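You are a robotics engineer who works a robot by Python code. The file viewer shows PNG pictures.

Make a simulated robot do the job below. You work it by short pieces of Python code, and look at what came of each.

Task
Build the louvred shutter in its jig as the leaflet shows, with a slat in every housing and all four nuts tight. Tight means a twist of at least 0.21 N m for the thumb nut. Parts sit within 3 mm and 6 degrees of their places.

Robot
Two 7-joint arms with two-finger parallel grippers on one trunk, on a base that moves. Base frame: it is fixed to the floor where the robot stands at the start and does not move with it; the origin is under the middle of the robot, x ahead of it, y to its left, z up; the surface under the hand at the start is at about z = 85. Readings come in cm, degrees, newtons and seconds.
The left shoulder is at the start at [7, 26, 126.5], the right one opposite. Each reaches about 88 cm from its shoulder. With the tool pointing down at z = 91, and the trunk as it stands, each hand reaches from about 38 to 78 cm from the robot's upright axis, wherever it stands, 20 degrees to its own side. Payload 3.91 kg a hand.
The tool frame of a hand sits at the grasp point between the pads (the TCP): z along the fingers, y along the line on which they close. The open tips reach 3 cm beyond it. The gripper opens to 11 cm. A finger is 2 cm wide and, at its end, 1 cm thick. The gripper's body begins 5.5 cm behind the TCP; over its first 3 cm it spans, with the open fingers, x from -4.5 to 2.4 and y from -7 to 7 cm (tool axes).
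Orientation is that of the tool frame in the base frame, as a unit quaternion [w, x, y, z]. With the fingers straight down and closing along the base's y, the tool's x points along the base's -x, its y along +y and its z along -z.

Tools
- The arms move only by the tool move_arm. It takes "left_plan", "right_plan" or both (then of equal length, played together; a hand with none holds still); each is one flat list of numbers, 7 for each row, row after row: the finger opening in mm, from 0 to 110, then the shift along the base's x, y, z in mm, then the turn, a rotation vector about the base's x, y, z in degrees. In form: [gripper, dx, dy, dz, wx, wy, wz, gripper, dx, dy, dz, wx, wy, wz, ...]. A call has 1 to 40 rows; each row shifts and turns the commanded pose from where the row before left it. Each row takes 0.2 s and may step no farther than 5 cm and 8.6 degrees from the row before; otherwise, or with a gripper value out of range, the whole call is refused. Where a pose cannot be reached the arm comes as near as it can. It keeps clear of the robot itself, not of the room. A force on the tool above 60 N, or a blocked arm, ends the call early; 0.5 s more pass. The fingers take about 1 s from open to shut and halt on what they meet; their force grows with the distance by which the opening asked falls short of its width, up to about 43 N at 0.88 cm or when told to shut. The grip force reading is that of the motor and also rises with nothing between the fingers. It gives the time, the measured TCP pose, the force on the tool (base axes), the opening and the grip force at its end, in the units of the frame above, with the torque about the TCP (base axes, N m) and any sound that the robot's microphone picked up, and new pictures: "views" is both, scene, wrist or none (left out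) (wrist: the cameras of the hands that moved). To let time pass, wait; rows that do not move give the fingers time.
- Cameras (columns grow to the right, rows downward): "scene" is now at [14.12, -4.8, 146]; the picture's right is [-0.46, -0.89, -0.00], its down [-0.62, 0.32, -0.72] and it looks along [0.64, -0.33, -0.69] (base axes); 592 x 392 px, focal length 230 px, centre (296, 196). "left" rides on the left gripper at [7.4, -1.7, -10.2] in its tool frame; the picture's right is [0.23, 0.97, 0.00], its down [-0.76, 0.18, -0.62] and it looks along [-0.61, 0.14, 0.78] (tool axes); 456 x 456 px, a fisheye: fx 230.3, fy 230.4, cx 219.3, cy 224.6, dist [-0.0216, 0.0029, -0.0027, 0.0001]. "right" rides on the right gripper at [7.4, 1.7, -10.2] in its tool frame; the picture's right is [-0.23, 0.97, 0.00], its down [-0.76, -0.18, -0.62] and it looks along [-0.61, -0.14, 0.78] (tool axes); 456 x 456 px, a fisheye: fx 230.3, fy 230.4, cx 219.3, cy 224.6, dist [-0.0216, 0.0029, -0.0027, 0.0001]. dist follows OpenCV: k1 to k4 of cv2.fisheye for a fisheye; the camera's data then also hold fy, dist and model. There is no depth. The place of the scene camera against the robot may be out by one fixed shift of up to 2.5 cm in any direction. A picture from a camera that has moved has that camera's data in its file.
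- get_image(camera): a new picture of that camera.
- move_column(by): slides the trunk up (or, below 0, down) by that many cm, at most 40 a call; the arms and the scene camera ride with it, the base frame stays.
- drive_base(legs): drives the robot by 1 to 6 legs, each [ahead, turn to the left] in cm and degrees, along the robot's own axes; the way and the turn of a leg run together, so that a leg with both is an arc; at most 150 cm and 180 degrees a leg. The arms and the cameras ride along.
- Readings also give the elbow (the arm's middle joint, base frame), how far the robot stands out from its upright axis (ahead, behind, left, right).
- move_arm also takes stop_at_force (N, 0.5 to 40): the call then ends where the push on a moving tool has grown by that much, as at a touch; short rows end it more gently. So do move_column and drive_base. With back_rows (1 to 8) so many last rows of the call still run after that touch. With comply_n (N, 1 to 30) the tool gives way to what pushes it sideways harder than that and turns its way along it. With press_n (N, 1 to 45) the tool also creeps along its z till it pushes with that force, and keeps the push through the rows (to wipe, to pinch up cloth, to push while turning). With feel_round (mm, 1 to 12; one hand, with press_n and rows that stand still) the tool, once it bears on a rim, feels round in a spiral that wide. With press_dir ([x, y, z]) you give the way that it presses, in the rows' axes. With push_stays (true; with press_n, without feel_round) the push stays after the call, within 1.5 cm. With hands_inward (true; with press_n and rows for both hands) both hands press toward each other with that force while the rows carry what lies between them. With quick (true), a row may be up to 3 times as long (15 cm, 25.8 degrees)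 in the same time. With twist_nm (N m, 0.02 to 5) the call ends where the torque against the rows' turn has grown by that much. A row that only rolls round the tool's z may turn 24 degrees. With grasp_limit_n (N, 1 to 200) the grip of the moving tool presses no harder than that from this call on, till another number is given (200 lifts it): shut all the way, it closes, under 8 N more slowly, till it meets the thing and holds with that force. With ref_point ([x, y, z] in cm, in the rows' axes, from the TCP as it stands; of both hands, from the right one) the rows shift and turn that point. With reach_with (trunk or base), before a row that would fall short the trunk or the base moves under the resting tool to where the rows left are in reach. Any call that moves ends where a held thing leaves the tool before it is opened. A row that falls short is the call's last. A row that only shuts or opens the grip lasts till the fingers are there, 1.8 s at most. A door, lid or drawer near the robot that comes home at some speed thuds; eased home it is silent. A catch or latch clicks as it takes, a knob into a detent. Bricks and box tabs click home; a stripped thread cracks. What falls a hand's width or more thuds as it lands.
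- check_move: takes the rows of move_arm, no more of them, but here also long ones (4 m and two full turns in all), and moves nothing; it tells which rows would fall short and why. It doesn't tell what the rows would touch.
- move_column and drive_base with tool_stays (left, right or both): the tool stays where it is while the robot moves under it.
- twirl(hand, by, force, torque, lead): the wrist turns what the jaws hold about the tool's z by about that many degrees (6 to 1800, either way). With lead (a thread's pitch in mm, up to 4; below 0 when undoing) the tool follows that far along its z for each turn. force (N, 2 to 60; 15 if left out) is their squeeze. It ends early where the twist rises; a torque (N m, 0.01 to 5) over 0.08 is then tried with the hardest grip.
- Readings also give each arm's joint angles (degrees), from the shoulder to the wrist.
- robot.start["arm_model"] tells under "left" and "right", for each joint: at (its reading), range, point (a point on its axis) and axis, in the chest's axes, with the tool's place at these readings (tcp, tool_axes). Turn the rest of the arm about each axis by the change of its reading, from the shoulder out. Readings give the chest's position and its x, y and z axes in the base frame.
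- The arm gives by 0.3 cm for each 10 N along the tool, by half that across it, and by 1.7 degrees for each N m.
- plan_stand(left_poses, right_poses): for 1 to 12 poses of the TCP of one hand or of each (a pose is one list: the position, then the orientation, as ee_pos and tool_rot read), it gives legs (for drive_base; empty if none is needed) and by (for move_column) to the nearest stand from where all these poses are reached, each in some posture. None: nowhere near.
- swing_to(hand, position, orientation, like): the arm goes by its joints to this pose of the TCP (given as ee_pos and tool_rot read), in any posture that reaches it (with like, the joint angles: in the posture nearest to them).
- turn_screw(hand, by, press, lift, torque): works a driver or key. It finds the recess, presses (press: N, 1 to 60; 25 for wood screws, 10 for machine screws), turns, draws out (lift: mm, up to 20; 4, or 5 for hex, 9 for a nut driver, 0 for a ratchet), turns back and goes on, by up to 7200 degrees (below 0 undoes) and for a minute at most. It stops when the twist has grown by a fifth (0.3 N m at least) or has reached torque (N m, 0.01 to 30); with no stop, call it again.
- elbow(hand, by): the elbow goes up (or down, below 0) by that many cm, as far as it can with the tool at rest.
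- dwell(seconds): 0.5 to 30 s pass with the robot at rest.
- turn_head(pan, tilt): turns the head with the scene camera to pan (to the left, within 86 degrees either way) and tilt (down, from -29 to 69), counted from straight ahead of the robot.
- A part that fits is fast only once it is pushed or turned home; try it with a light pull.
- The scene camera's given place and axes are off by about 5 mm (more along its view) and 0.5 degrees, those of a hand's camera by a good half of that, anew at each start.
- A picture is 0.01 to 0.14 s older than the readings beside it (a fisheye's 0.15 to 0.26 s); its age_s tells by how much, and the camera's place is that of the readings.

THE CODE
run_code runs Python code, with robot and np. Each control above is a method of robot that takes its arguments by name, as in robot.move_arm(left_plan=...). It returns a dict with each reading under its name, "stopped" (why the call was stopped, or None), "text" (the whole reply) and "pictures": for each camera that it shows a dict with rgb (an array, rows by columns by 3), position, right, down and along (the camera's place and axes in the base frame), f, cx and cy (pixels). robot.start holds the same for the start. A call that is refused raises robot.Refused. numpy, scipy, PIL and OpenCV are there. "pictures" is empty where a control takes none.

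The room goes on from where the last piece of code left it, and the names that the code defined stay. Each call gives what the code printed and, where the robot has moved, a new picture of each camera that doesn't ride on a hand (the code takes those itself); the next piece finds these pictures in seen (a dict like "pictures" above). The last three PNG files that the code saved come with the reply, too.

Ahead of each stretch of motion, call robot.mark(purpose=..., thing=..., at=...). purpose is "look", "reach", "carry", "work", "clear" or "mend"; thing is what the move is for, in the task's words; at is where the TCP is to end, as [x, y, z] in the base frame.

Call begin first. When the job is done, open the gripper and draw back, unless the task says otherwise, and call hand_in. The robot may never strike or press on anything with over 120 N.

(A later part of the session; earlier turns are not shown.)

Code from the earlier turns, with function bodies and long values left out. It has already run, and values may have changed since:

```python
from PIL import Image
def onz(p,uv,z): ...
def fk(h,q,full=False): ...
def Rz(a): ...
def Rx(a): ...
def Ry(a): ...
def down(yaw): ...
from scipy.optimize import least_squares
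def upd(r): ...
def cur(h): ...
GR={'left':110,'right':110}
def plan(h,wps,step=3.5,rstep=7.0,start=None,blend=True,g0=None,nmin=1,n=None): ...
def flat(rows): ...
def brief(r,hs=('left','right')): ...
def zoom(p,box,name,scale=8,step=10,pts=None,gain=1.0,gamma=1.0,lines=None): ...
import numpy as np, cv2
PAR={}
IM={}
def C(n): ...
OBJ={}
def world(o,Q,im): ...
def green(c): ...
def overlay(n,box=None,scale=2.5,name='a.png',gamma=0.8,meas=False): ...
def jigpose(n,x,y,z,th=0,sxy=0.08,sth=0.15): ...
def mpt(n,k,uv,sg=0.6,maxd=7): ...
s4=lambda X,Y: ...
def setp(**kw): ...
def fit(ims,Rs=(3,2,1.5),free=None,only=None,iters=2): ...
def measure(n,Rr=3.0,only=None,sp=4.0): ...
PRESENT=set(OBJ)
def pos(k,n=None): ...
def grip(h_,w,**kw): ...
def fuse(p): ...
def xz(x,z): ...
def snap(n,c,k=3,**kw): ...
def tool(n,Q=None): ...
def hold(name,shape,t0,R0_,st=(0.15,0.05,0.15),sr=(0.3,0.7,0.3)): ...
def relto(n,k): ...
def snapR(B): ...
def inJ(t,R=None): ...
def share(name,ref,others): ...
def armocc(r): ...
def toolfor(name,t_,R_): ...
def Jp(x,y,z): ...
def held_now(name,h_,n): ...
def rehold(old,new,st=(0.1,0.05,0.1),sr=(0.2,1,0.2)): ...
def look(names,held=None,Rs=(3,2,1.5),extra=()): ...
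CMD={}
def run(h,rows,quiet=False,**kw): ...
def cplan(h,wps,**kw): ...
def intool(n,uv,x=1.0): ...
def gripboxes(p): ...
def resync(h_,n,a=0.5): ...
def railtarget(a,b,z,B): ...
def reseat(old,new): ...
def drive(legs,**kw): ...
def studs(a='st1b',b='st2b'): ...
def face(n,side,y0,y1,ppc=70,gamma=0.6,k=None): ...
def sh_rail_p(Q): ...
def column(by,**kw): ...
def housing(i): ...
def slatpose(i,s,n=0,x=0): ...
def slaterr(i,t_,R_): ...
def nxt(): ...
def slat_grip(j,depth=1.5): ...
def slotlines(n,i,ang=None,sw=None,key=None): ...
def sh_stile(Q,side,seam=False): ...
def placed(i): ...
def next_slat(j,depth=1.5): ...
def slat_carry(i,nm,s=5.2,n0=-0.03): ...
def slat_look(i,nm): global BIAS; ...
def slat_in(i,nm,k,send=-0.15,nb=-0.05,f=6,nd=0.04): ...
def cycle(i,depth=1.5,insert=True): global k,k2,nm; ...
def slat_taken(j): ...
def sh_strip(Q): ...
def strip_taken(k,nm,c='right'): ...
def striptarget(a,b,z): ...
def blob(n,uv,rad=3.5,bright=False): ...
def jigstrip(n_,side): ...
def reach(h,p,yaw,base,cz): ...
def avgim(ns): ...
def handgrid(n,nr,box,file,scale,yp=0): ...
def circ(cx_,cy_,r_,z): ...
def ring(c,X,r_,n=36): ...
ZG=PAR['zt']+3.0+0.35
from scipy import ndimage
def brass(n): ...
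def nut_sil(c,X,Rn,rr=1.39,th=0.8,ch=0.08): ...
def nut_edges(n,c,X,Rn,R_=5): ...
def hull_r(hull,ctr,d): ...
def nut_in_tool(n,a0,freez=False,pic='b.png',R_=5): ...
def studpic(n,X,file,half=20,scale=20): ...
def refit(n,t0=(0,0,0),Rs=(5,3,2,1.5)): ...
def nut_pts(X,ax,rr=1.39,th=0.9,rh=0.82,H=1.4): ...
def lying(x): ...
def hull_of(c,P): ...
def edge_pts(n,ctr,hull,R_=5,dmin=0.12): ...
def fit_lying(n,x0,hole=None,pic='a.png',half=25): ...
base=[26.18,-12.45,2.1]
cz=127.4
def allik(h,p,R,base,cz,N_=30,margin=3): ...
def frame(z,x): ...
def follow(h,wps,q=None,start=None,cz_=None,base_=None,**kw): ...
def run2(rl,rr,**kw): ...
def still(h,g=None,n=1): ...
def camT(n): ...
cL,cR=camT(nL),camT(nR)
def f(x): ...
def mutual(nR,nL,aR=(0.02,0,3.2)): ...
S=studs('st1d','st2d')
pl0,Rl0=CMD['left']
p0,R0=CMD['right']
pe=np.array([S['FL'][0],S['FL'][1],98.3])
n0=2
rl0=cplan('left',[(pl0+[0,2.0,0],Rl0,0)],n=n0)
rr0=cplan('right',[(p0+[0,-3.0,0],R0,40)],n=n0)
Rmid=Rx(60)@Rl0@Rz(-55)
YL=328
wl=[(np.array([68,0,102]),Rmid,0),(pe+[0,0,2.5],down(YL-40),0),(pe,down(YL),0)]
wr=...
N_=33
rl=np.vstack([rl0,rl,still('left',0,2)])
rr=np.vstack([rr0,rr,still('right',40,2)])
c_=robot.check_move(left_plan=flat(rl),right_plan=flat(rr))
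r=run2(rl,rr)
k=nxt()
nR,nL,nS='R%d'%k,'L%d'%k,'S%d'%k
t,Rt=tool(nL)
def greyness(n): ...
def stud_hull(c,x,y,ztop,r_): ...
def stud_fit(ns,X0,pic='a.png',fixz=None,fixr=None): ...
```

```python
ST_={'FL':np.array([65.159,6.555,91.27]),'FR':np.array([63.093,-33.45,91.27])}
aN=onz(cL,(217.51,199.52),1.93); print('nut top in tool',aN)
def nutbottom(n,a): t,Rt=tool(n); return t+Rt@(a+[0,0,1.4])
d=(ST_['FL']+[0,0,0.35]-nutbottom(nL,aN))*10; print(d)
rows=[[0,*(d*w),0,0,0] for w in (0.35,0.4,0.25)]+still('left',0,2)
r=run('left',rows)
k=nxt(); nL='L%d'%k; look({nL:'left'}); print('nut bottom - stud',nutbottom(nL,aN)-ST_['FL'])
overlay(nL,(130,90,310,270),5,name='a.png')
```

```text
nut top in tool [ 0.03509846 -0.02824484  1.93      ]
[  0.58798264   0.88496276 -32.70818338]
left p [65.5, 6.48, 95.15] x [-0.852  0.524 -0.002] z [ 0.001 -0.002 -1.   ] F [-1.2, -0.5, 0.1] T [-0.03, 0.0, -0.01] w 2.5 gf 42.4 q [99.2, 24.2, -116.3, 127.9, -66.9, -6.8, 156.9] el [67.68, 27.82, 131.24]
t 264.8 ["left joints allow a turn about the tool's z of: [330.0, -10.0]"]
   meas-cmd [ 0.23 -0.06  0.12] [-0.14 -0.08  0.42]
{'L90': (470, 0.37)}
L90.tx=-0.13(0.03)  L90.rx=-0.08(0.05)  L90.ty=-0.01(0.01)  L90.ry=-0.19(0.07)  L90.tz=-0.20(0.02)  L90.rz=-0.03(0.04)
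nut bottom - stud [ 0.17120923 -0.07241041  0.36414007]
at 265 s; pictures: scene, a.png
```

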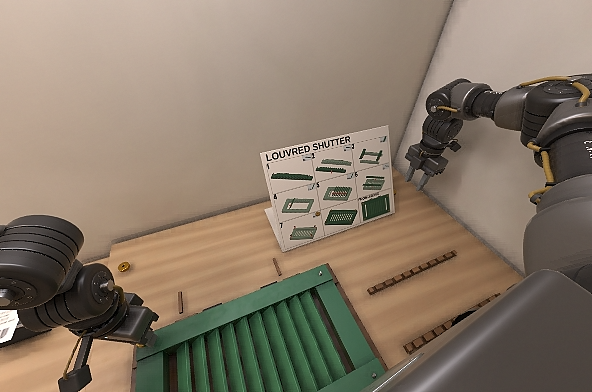

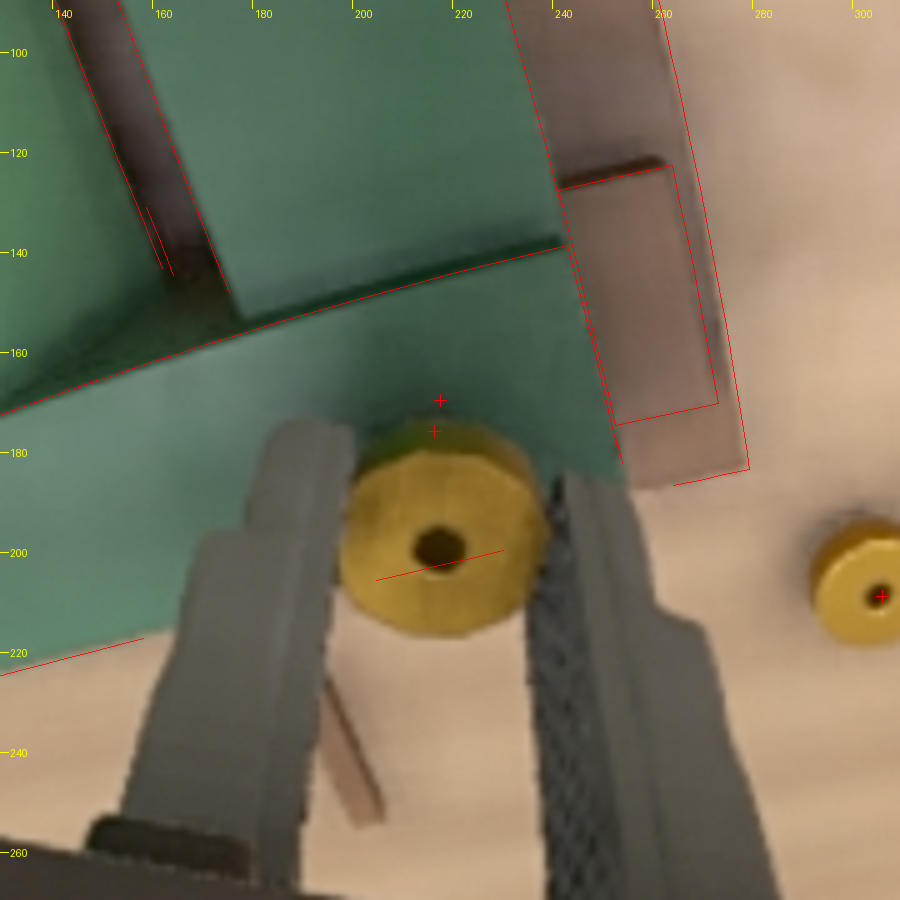

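```python
r=run('left',[[0,-1.7,0.7,-2.0,0,0,0]]+still('left',0,2))
k=nxt(); nL='L%d'%k; look({nL:'left'}); print('nut bottom - stud',nutbottom(nL,aN)-ST_['FL'])
e=nutbottom(nL,aN)-ST_['FL']
if np.hypot(e[0],e[1])<0.12:
    robot.mark(purpose='work',thing='thumb nut',at=[65.16,6.55,93.4])
    r=upd(robot.move_arm(left_plan=flat(still('left',0,5)),press_n=8,feel_round=3)); brief(r,('left',))
    k=nxt(); nL='L%d'%k; look({nL:'left'}); print('nut bottom - stud',nutbottom(nL,aN)-ST_['FL'],'hole px',blob(nL,(217,199.5),8))
    overlay(nL,(130,90,310,270),5,name='a.png')
```

```text
left p [65.18, 6.6, 94.83] x [-0.852  0.524 -0.002] z [ 0.001 -0.002 -1.   ] F [-0.2, 0.2, 0.1] T [0.03, 0.01, -0.02] w 2.5 gf 43.0 q [98.8, 24.3, -116.4, 128.0, -66.8, -7.3, 157.0] el [67.71, 27.83, 130.94]
t 265.5 ["left joints allow a turn about the tool's z of: [330.0, -10.0]"]
   meas-cmd [ 0.08 -0.01  0.  ] [-0.14 -0.08  0.42]
{'L91': (474, 0.29)}
L91.tx=-0.03(0.03)  L91.rx=-0.00(0.05)  L91.ty=-0.06(0.01)  L91.ry=-0.23(0.07)  L91.tz=-0.13(0.02)  L91.rz=0.01(0.04)
nut bottom - stud [0.00854911 0.01041792 0.13914321]
STOPPED: stopped in row 5 (left hand): it sank and bears again, or is held from two sides; the commanded pose is now the measured one
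left p [65.18, 6.42, 93.83] x [-0.848  0.531 -0.003] z [ 0.005  0.003 -1.   ] F [1.3, 3.1, 0.6] T [0.09, 0.0, 0.03] w 2.5 gf 43.8 q [97.1, 23.8, -116.2, 127.5, -67.5, -8.9, 156.6] el [67.2, 27.21, 129.88]
t 273.5 ["left joints allow a turn about the tool's z of: [330.0, -10.0]", 'the left tool went since the first touch: [-0.04, -0.14, -0.01]', 'stopped in row 5 (left hand): it sank and bears again, or is held from two sides; the commanded pose is now the measured one']
{'L92': (463, 0.31)}
L92.tx=-0.01(0.02)  L92.rx=-0.12(0.05)  L92.ty=0.01(0.01)  L92.ry=-0.05(0.07)  L92.tz=-0.12(0.02)  L92.rz=0.09(0.04)
nut bottom - stud [-0.02538468 -0.0954043  -0.85661771] hole px [217.56544494 200.197856  ]
at 273 s; pictures: scene, a.png
```

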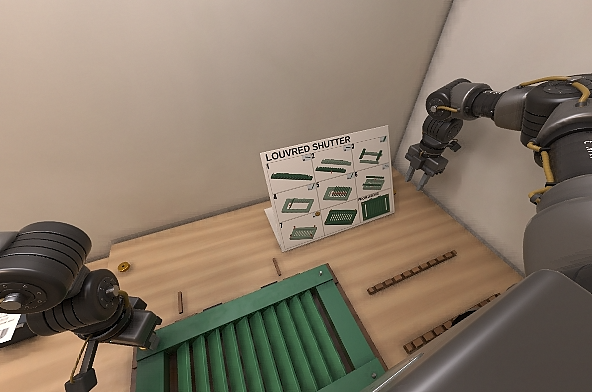

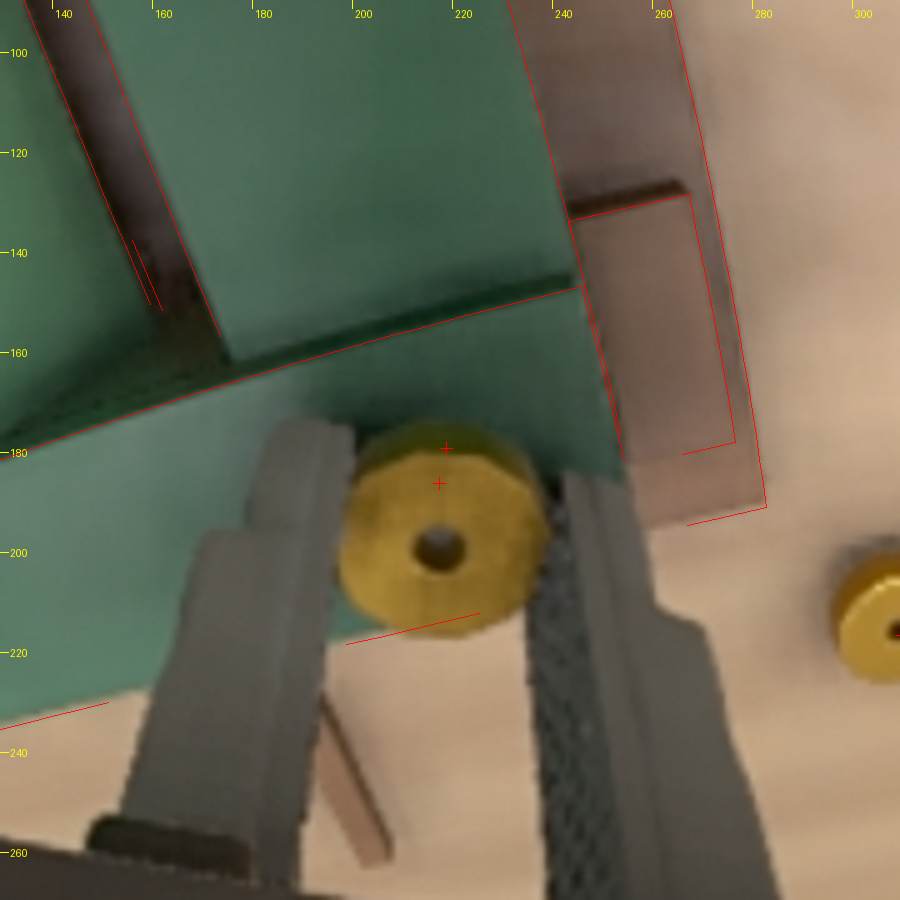

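```python
rows=[[0,0.3,1.0,0,0,0,-8]]+[[0,0,0,0,0,0,-22]]*13+[[0,0,0,0,0,0,-10]]
r=upd(robot.move_arm(left_plan=flat(rows),press_n=5,twist_nm=0.15)); brief(r,('left',))
r=upd(robot.dwell(seconds=0.5)); print(r['left_mean force'],r['left_wrist_torque'])
k=nxt(); nL='L%d'%k; look({nL:'left'}); print('nut bottom - stud',nutbottom(nL,aN)-ST_['FL'],'hole px',blob(nL,(217,199.5),8))
overlay(nL,(130,90,310,270),5,name='a.png')
```

```text
left p [65.22, 6.31, 93.85] x [-0.914 -0.405 -0.005] z [ 0.003  0.005 -1.   ] F [0.4, 1.3, 2.5] T [0.03, 0.01, 0.01] w 2.51 gf 43.2 q [96.0, 24.0, -114.7, 127.1, -69.1, -8.8, -147.8] el [67.64, 27.91, 129.48]
t 276.9 ["left joints allow a turn about the tool's z of: [20.0, -320.0]"]
[-0.33, 1.13, 3.23] [0.0, 0.01, 0.01]
{'L93': (367, 0.38)}
L93.tx=-0.07(0.02)  L93.rx=0.05(0.06)  L93.ty=0.11(0.02)  L93.ry=-0.06(0.07)  L93.tz=-0.09(0.01)  L93.rz=0.02(0.05)
nut bottom - stud [-0.06601482 -0.13601338 -0.81512536] hole px [217.80703135 200.74622359]
at 277 s; pictures: scene, a.png
```

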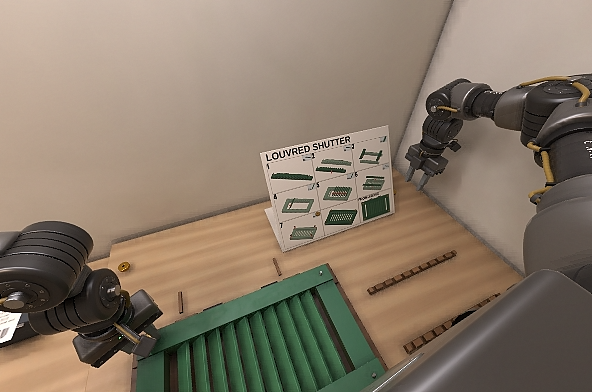

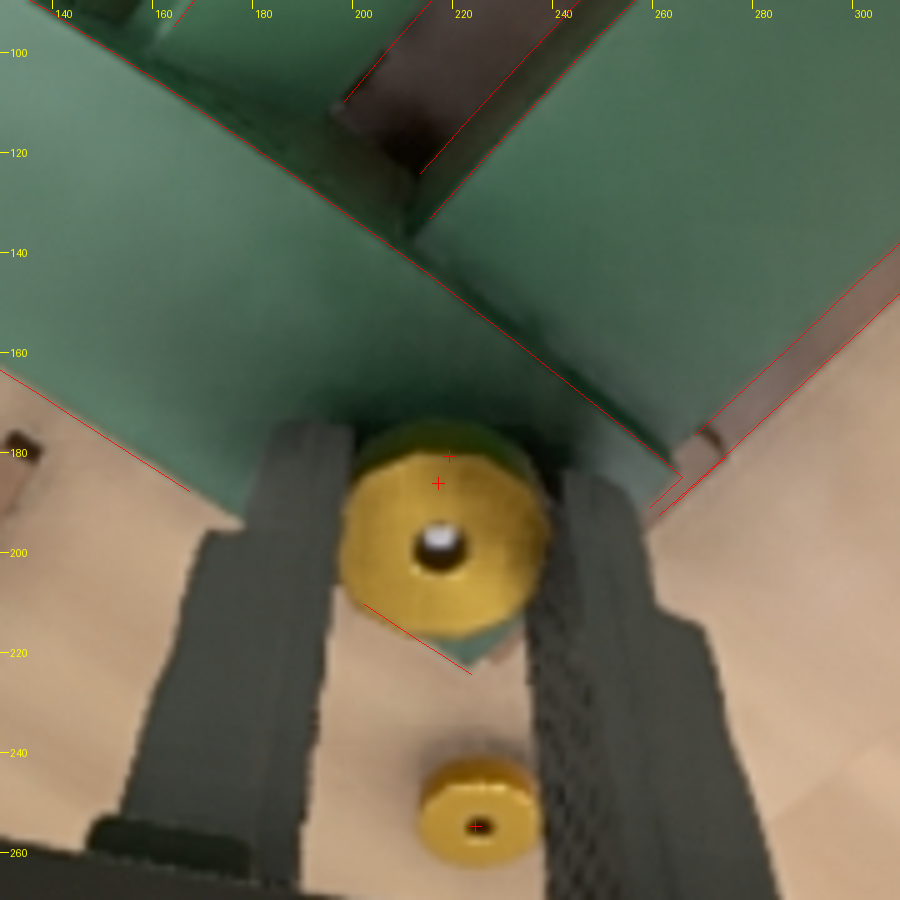

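```python
r=upd(robot.twirl(hand='left',by=1080,torque=0.32,lead=1.0)); print(r['text'])
r=upd(robot.dwell(seconds=0.5))
k=nxt(); nL='L%d'%k; look({nL:'left'},Rs=(5,3,2,1.5)); print(tool(nL)[0])
overlay(nL,(130,90,310,270),5,name='a.png')
```

```text
clock: 335.6
left_ee_pos: [65.1, 6.25, 93.72]
left_tool_rot: [0.001, -0.2, 0.98, -0.002]
left_contact_force: [-0.2, 0.0, -1.3]
left_mean force: [-0.58, -0.27, -0.24]
left_wrist_torque: [-0.02, -0.01, -0.02]
left_gripper_width: 3.95
left_finger_force: 0.0
left_joint angles: [84.4, 27.5, -97.9, 126.6, -84.3, -10.5, -150.0]
left_elbow: [66.57, 29.69, 122.85]
right_ee_pos: [76.01, -77.29, 96.8]
right_tool_rot: [0.002, -0.707, 0.707, -0.001]
right_contact_force: [-0.7, 0.8, -0.2]
right_mean force: [-0.12, 0.0, -0.05]
right_wrist_torque: [0.01, -0.02, 0.0]
right_gripper_width: 4.01
right_finger_force: 0.1
right_joint angles: [104.0, 64.4, -126.3, 62.9, -71.0, 16.0, 1.3]
right_elbow: [53.75, -70.6, 129.47]
trunk travel left (down, up): [-77.9, 16.1]
robot x, y, heading: [26.18, -12.36, 2.2]
stands out: [53.2, 28.4, 47.3, 76.5]
chest position: [26.36, -12.45, 127.0]
chest axes: [[0.9994, 0.0341, -0.0002], [-0.0341, 0.9994, 0.0002], [0.0002, -0.0002, 1.0]]
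head pan, tilt: [-27.6, 44.0]
fingers rolled: 900.0
strokes: 6
{'L94': (373, 0.39)}
L94.tx=0.01(0.02)  L94.rx=0.15(0.06)  L94.ty=0.12(0.02)  L94.ry=-0.10(0.07)  L94.tz=-0.10(0.01)  L94.rz=0.13(0.04)
[65.12695778  6.4717872  93.6032192 ]
at 336 s; pictures: scene, a.png
```

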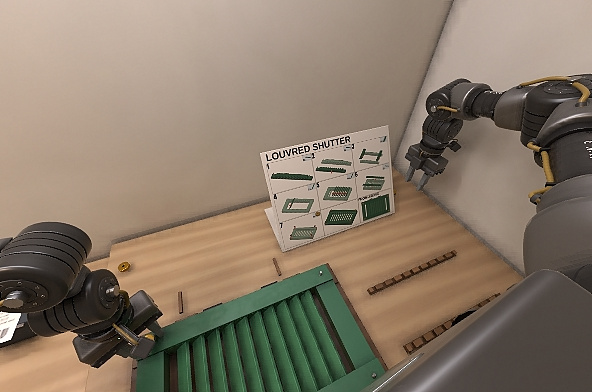

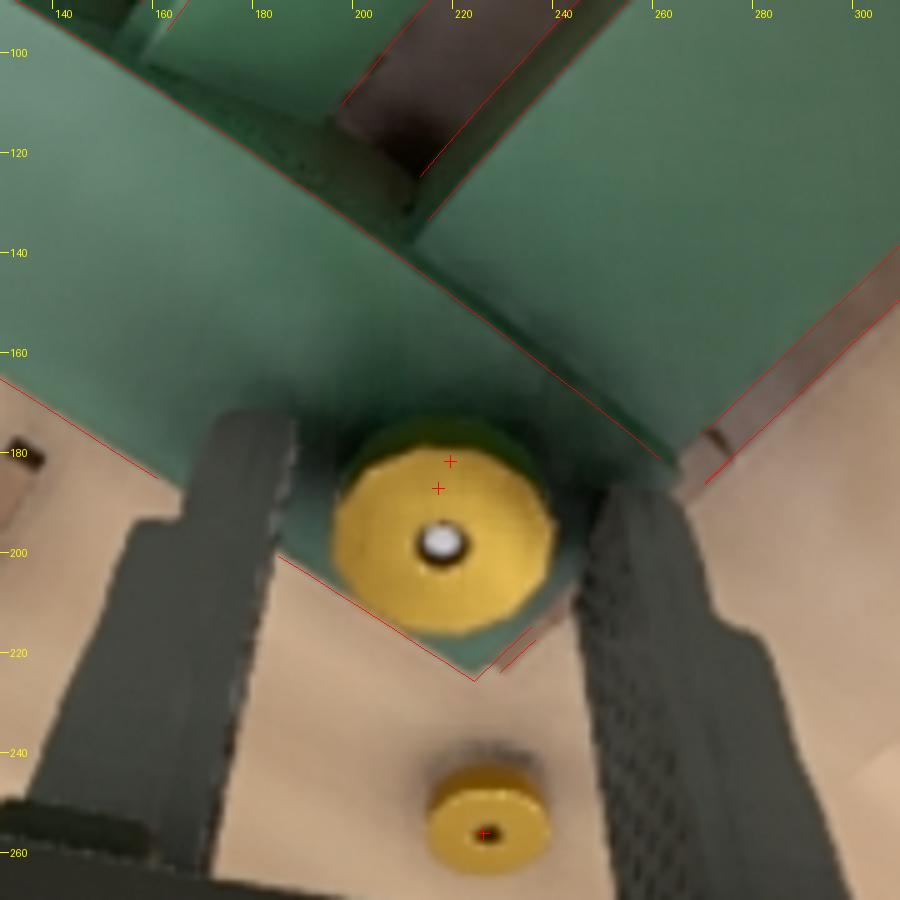

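```python
r=upd(robot.twirl(hand='left',by=720,torque=0.32,lead=1.0)); brief(r,('left',))
r=upd(robot.dwell(seconds=0.5))
k=nxt(); nL='L%d'%k; look({nL:'left'},Rs=(5,3,2,1.5)); print(tool(nL)[0])
overlay(nL,(130,90,310,270),5,name='a.png')
```

```text
STOPPED: the twist at the wrist rose to the torque asked for
left p [65.23, 6.36, 93.51] x [ 0.569 -0.822  0.012] z [ 0.009 -0.009 -1.   ] F [-0.2, 0.0, 0.5] T [0.0, -0.01, 0.0] w 4.01 gf 0.1 q [83.5, 27.8, -97.1, 126.5, -84.7, -11.2, -48.7] el [66.53, 29.68, 122.71]
t 393.4 ['fingers rolled: 438.0', 'strokes: 6', 'stopped: the twist at the wrist rose to the torque asked for']
{'L95': (589, 0.36)}
L95.tx=-0.04(0.01)  L95.rx=0.16(0.06)  L95.ty=0.04(0.02)  L95.ry=-0.05(0.05)  L95.tz=-0.13(0.01)  L95.rz=-0.23(0.03)
[65.24746039  6.41081816 93.37405513]
at 394 s; pictures: scene, a.png
```

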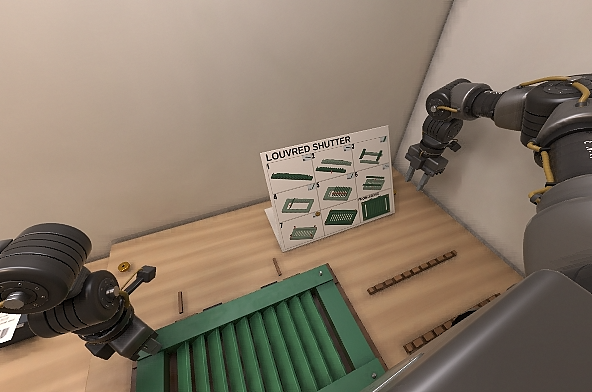

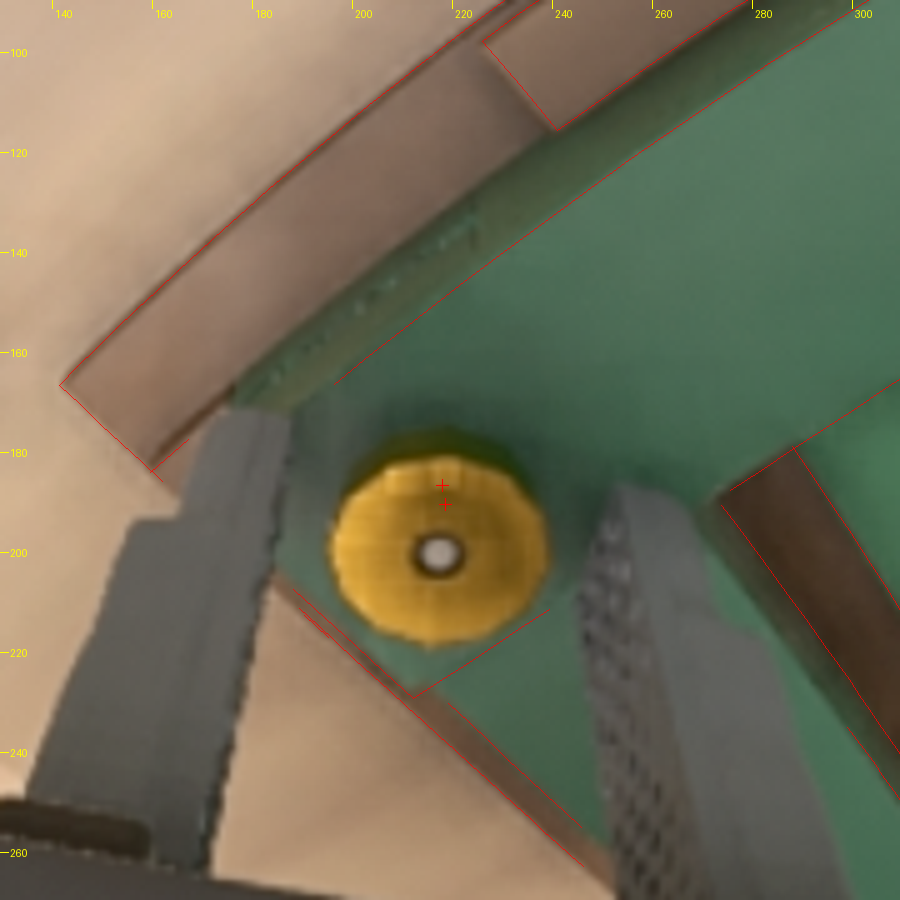

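```python
k=nxt(); nR='R%d'%k; snap(nR,'right',6); c=C(nR); t,Rt=tool(nR); print(t)
hp=blob(nR,(163.5,167),5); XD=onz(c,hp,PAR['zt']+1.39); print(hp,XD)
print('base plate edge',onz(c,(107,219),85.1),onz(c,(150,212),85.1),onz(c,(200,203),85.1),onz(c,(248,196),85.1))
print('table edge',[np.round(onz(c,uv,84.95),1) for uv in [(36,106),(120,62),(200,36),(280,30)]])
zoom(IM[nR],(90,130,290,290),'a.png',5,gamma=0.7)
q0=r['right_joint angles']
pg=np.array([XD[0],XD[1],ZG])
for yaw in (87,):
    q=follow('right',[(pg+[0,-0.5,6],down(yaw)),(pg,down(yaw))])
    P_=fk('right',q,True)[2]; print(np.round([Rz(base[2])@p+[base[0],base[1],cz] for p in P_],1))
```

```text
[ 76.07084393 -77.35653097  96.82463506]
[163.62853305 166.99754788] [ 81.9720464  -76.48959175  86.33858795]
base plate edge [ 92.73598854 -71.26577149  85.1       ] [ 86.24659413 -70.81357213  85.1       ] [ 79.85860753 -70.5900976   85.1       ] [ 74.27221    -70.28374393  85.1       ]
table edge [array([ 95.3, -89. ,  85. ]), array([ 83.1, -88.4,  85. ]), array([ 75.2, -88.2,  85. ]), array([ 68. , -87.6,  85. ])]
    [ 82.  -77.   94.3] [ 0.  0. -1.] q [  93.   50. -131.   39.  -65.   31.    1.] el [ 61. -65. 127.] err 0.0
    [ 82.  -76.5  88.3] [ 0.  0. -1.] q [  84.   47. -130.   34.  -58.   32.    3.] el [ 62. -63. 123.] err 0.0
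[[ 33.8 -30.9 127.4]
 [ 34.1 -38.2 127.4]
 [ 42.1 -46.2 126.6]
 [ 62.2 -63.2 122.6]
 [ 81.9 -72.3 113.9]
 [ 82.  -76.5 107.3]
 [ 82.  -76.5 101.8]]
at 394 s; pictures: a.png
```

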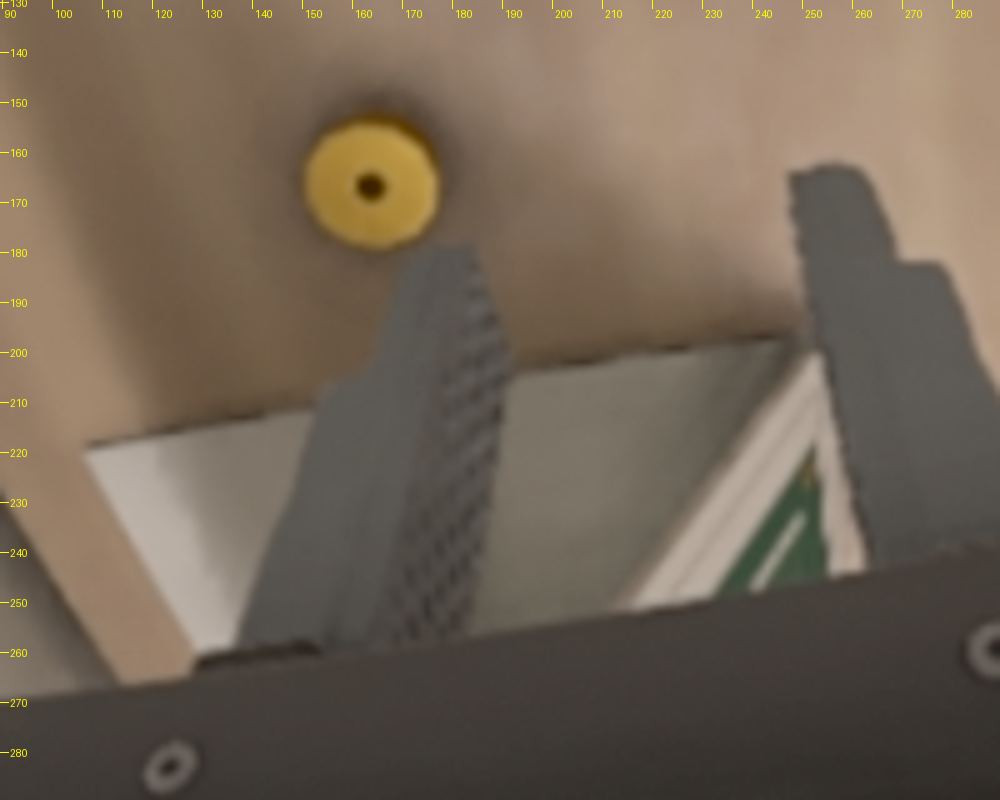

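```python
XC=world(OBJ['nC'],PAR,None)[4][0]; print(XC)
CMD['left']=[tool(nL)[0].copy(),cur('left')[1]]; GR['left']=40
CMD['right'][0]=tool(nR)[0].copy()
pl0,Rl0=CMD['left']
RD=Ry(-3)@down(87); print(RD[:,2])
pD=np.array([XD[0],XD[1],ZG])-RD[:,2]*2.4+[0,0,-2.4]; print(pD)
pC=np.array([XC[0],XC[1],ZG]); RC=down(225)
wl=[(pl0+[0,0,4.5],Rl0,40),(np.array([80,11,99]),down(185),40),(pC+[0,0,5],RC,40),(pC,RC,40)]
wr=[(pD+[-1.2,-0.6,7],RD,40),(pD+[-0.2,-0.3,3.0],RD,40)]
N_=20
rl=cplan('left',wl,n=N_); rr=cplan('right',wr,n=N_)
for rows in (rl,rr): print(np.linalg.norm(rows[:,1:4],axis=1).max(),np.linalg.norm(rows[:,4:],axis=1).max())
rl=np.vstack([rl,still('left',40,2)]); rr=np.vstack([rr,still('right',40,2)])
c_=robot.check_move(left_plan=flat(rl),right_plan=flat(rr)); print(c_['text'])
assert 'every row is in reach' in c_['text']
robot.mark(purpose='reach',thing='thumb nut',at=pD.tolist())
r=run2(rl,rr)
k=nxt(); nR,nL,nS='R%d'%k,'L%d'%k,'S%d'%k; snap(nR,'right'); snap(nL,'left'); snap(nS,'scene')
zoom(IM[nR],(100,80,340,300),'a.png',4,gamma=0.7); zoom(IM[nL],(100,80,340,300),'b.png',4,gamma=0.7); zoom(IM[nS],(340,60,500,220),'c.png',6,gamma=0.7)
print(np.round([Rz(base[2])@p+[base[0],base[1],r['chest position'][2]] for p in fk('right',r['right_joint angles'],True)[2]],1))
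```

```text
[90.68077166 14.07676783 86.34012477]
[ 0.05233596  0.         -0.99862953]
[ 81.84644011 -76.48959175  88.29529883]
27.69575170895809 6.278222648731496
4.718840275604296 0.4143225420599685
every row is in reach
left p [90.58, 13.95, 88.35] x [0.707 0.707 0.001] z [ 0.003 -0.001 -1.   ] F [-0.5, -0.3, 0.7] T [0.01, 0.01, 0.04] w 4.01 gf 0.1 q [86.0, 14.2, -115.2, 49.7, -66.8, 13.4, -7.6] el [69.26, 21.58, 123.05]
right p [81.78, -76.89, 91.09] x [-0.048 -0.999 -0.003] z [ 0.055  0.    -0.998] F [-0.1, 0.4, 0.0] T [0.04, -0.04, 0.0] w 4.01 gf 0.1 q [90.7, 54.0, -125.0, 46.1, -60.6, 23.4, 3.6] el [59.63, -66.68, 125.67]
t 398.5 ["left joints allow a turn about the tool's z of: [180.0, -200.0]", "right joints allow a turn about the tool's z of: [200.0, -190.0]"]
   meas-cmd left [-0.1  -0.13  0.05] [-0.06 -0.15  0.03]
   meas-cmd right [ 0.13 -0.1  -0.21] [-0.01 -0.16  0.24]
[[ 33.8 -30.9 126.9]
 [ 34.1 -38.2 126.9]
 [ 41.1 -47.1 127. ]
 [ 59.5 -66.4 125.5]
 [ 80.3 -73.4 117.4]
 [ 80.7 -76.5 110.3]
 [ 81.  -76.5 104.8]]
at 399 s; pictures: scene, a.png, b.png, c.png
```

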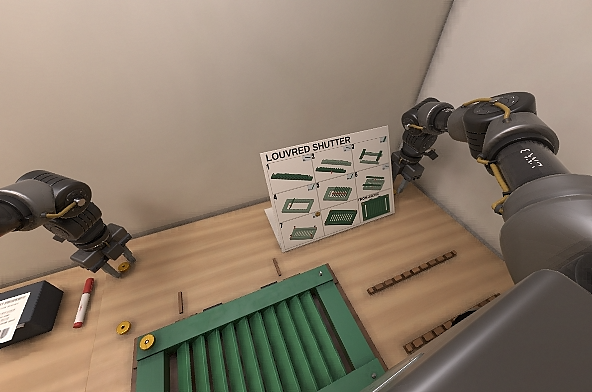

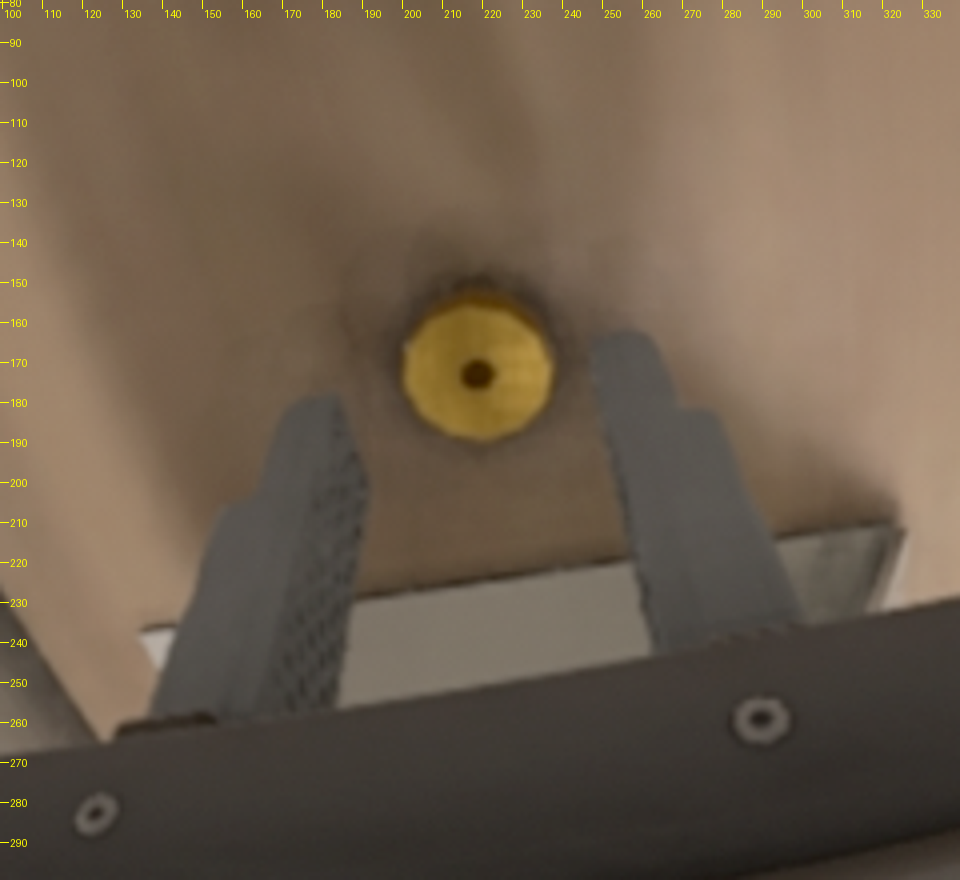

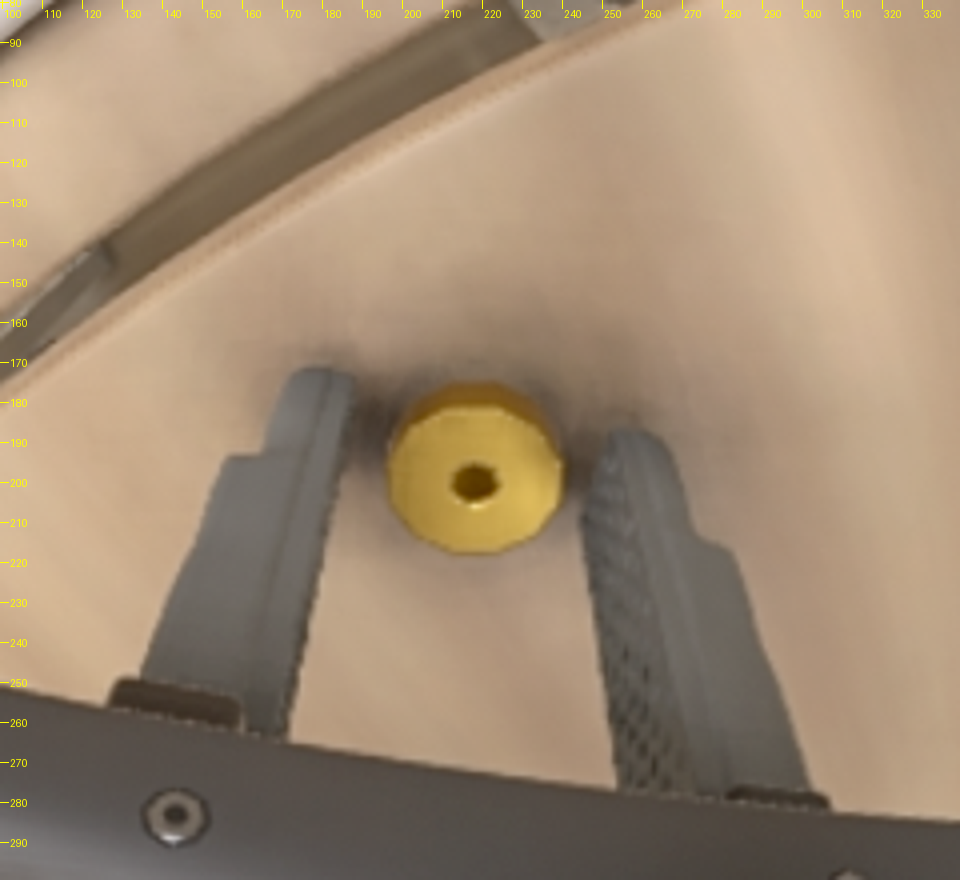

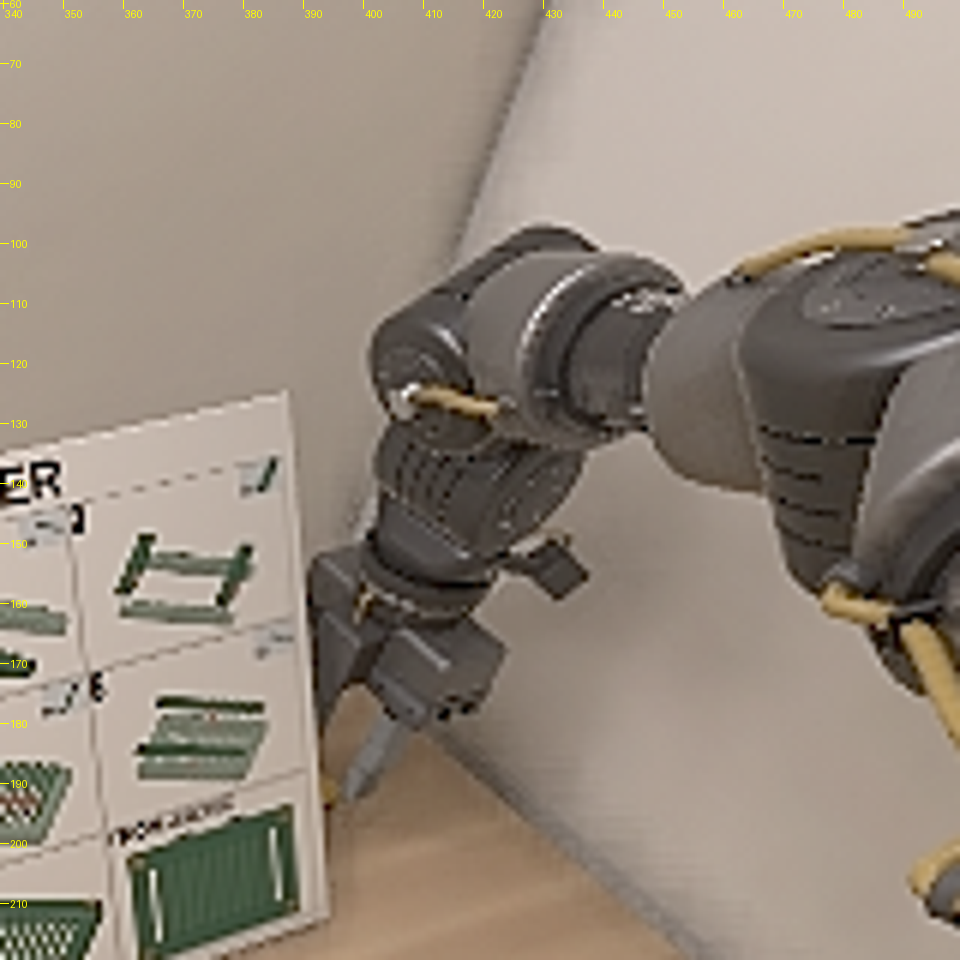

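```python
ZT=PAR['zt']+1.39
def nut_seen(n,uv,rad):
    hp=blob(n,uv,rad); X=onz(C(n),hp,ZT); t,Rt=tool(n); print(n,'hole px',np.round(hp,2),'nut',np.round(X,2),'tool',np.round(t,2),'in tool',np.round(Rt.T@(X-t),3)); return X
XD2=nut_seen(nR,(219,173),7); XC2=nut_seen(nL,(218.3,200.3),8)
t,Rt=tool(nR); d=(XD2-Rt[:,2]*1.95-t)*10; print(d)
rows=[[40,d[0]*0.6,d[1]*0.5,d[2]*0.35,0,0,0],[40,d[0]*0.4,d[1]*0.5,d[2]*0.35,0,0,0],[40,0,0,d[2]*0.3,0,0,0]]+still('right',40,2)
r=run('right',rows,stop_at_force=4)
k=nxt(); nR,nS='R%d'%k,'S%d'%k; snap(nR,'right'); snap(nS,'scene')
XD2=nut_seen(nR,(217.5,189.5),8)
zoom(IM[nR],(100,80,340,300),'a.png',4,gamma=0.7); zoom(IM[nS],(340,60,500,220),'c.png',6,gamma=0.7)
```

```text
R97 hole px [218.75 173.29] nut [ 82.04 -76.71  86.34] tool [ 81.77 -76.94  91.13] in tool [-0.23   0.008  4.794]
L97 hole px [218.28 200.26] nut [90.64 13.91 86.34] tool [90.64 13.98 88.35] in tool [-0.058  0.041  2.012]
[  1.58173886   2.27851046 -28.3997006 ]
right p [81.9, -76.72, 88.46] x [-0.047 -0.999 -0.003] z [ 0.052  0.    -0.999] F [1.2, 0.3, -0.2] T [0.0, -0.03, -0.01] w 4.01 gf 0.0 q [85.9, 52.1, -124.4, 42.5, -57.3, 24.8, 4.0] el [60.08, -65.64, 123.44]
t 400.2 ["right joints allow a turn about the tool's z of: [210.0, -190.0]"]
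   meas-cmd [ 0.1  -0.16  0.  ] [-0.01 -0.    0.32]
R98 hole px [218.5  192.08] nut [ 82.06 -76.54  86.34] tool [ 81.92 -76.78  88.44] in tool [-0.252 -0.019  2.109]
at 400 s; pictures: scene, a.png, c.png
```

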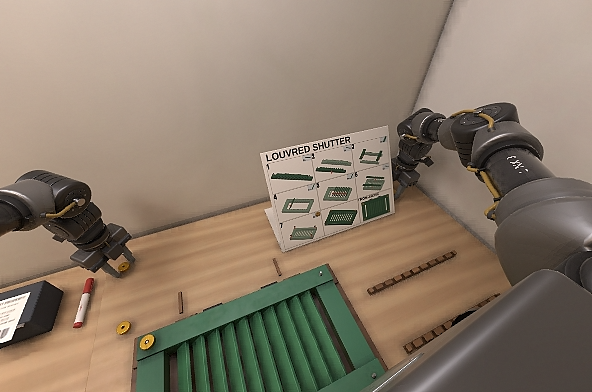

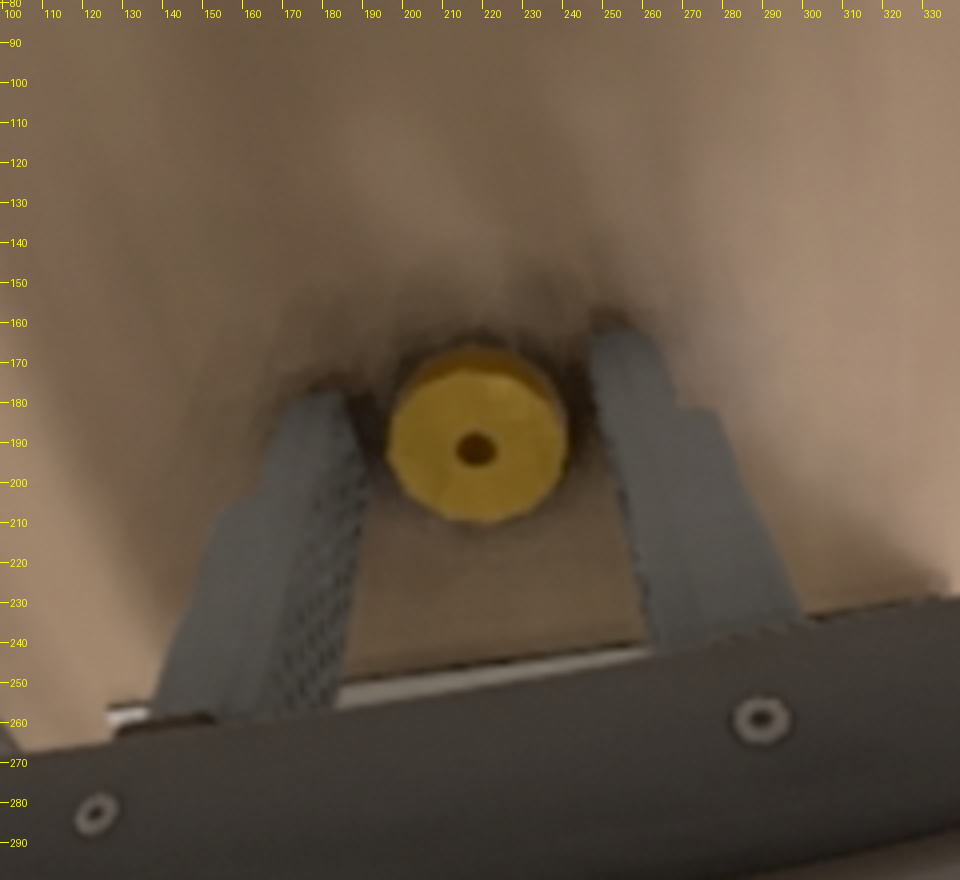

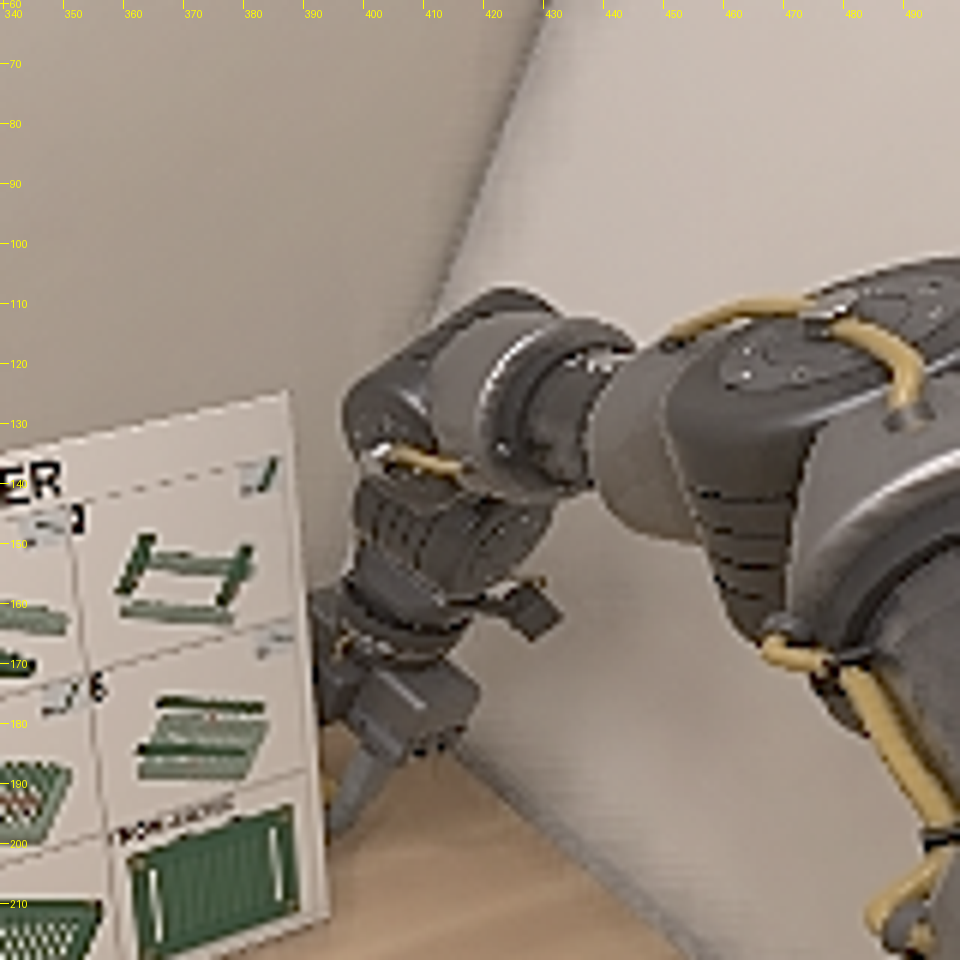

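```python
r=run2([[40,0,0,0,0,0,0],[0,0,0,0,0,0,0]]+still('left',0,4),[[40,0.1,1.8,0,0,0,0],[0,0,0,0,0,0,0]]+still('right',0,4))
PRESENT.discard('nC')
k=nxt(); nR,nL='R%d'%k,'L%d'%k; snap(nR,'right'); snap(nL,'left')
nut_seen(nR,(217.5,189.5),8); nut_seen(nL,(218,200),8)
W=Image.new('RGB',(1200,600)); W.paste(zoom(IM[nR],(168,140,268,240),None,6,gamma=0.7),(0,0)); W.paste(zoom(IM[nL],(168,150,268,250),None,6,gamma=0.7),(600,0)); W.save('a.png')
```

```text
left p [90.62, 13.97, 88.36] x [0.707 0.707 0.001] z [ 0.003 -0.001 -1.   ] F [0.3, -0.1, -0.9] T [0.01, 0.01, 0.01] w 2.53 gf 43.0 q [86.0, 14.1, -115.2, 49.7, -66.8, 13.4, -7.6] el [69.47, 21.47, 123.16]
right p [81.88, -76.53, 88.44] x [-0.047 -0.999 -0.003] z [ 0.052  0.    -0.999] F [0.3, -0.3, -0.4] T [0.01, -0.04, 0.0] w 2.67 gf 43.0 q [86.0, 52.2, -124.1, 43.2, -57.4, 24.2, 4.3] el [60.17, -65.96, 123.46]
t 401.9 ["left joints allow a turn about the tool's z of: [180.0, -200.0]", "right joints allow a turn about the tool's z of: [200.0, -190.0]"]
   meas-cmd left [-0.06 -0.11  0.06] [-0.06 -0.15  0.03]
   meas-cmd right [ 0.07 -0.15 -0.02] [-0.01 -0.    0.32]
R99 hole px [217.46 189.55] nut [ 82.06 -76.5   86.34] tool [ 81.9  -76.56  88.45] in tool [-0.059 -0.041  2.117]
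L99 hole px [217.7  199.65] nut [90.67 13.98 86.34] tool [90.68 14.   88.36] in tool [-3.000e-02 -2.000e-03  2.024e+00]
at 402 s; pictures: scene, a.png
```

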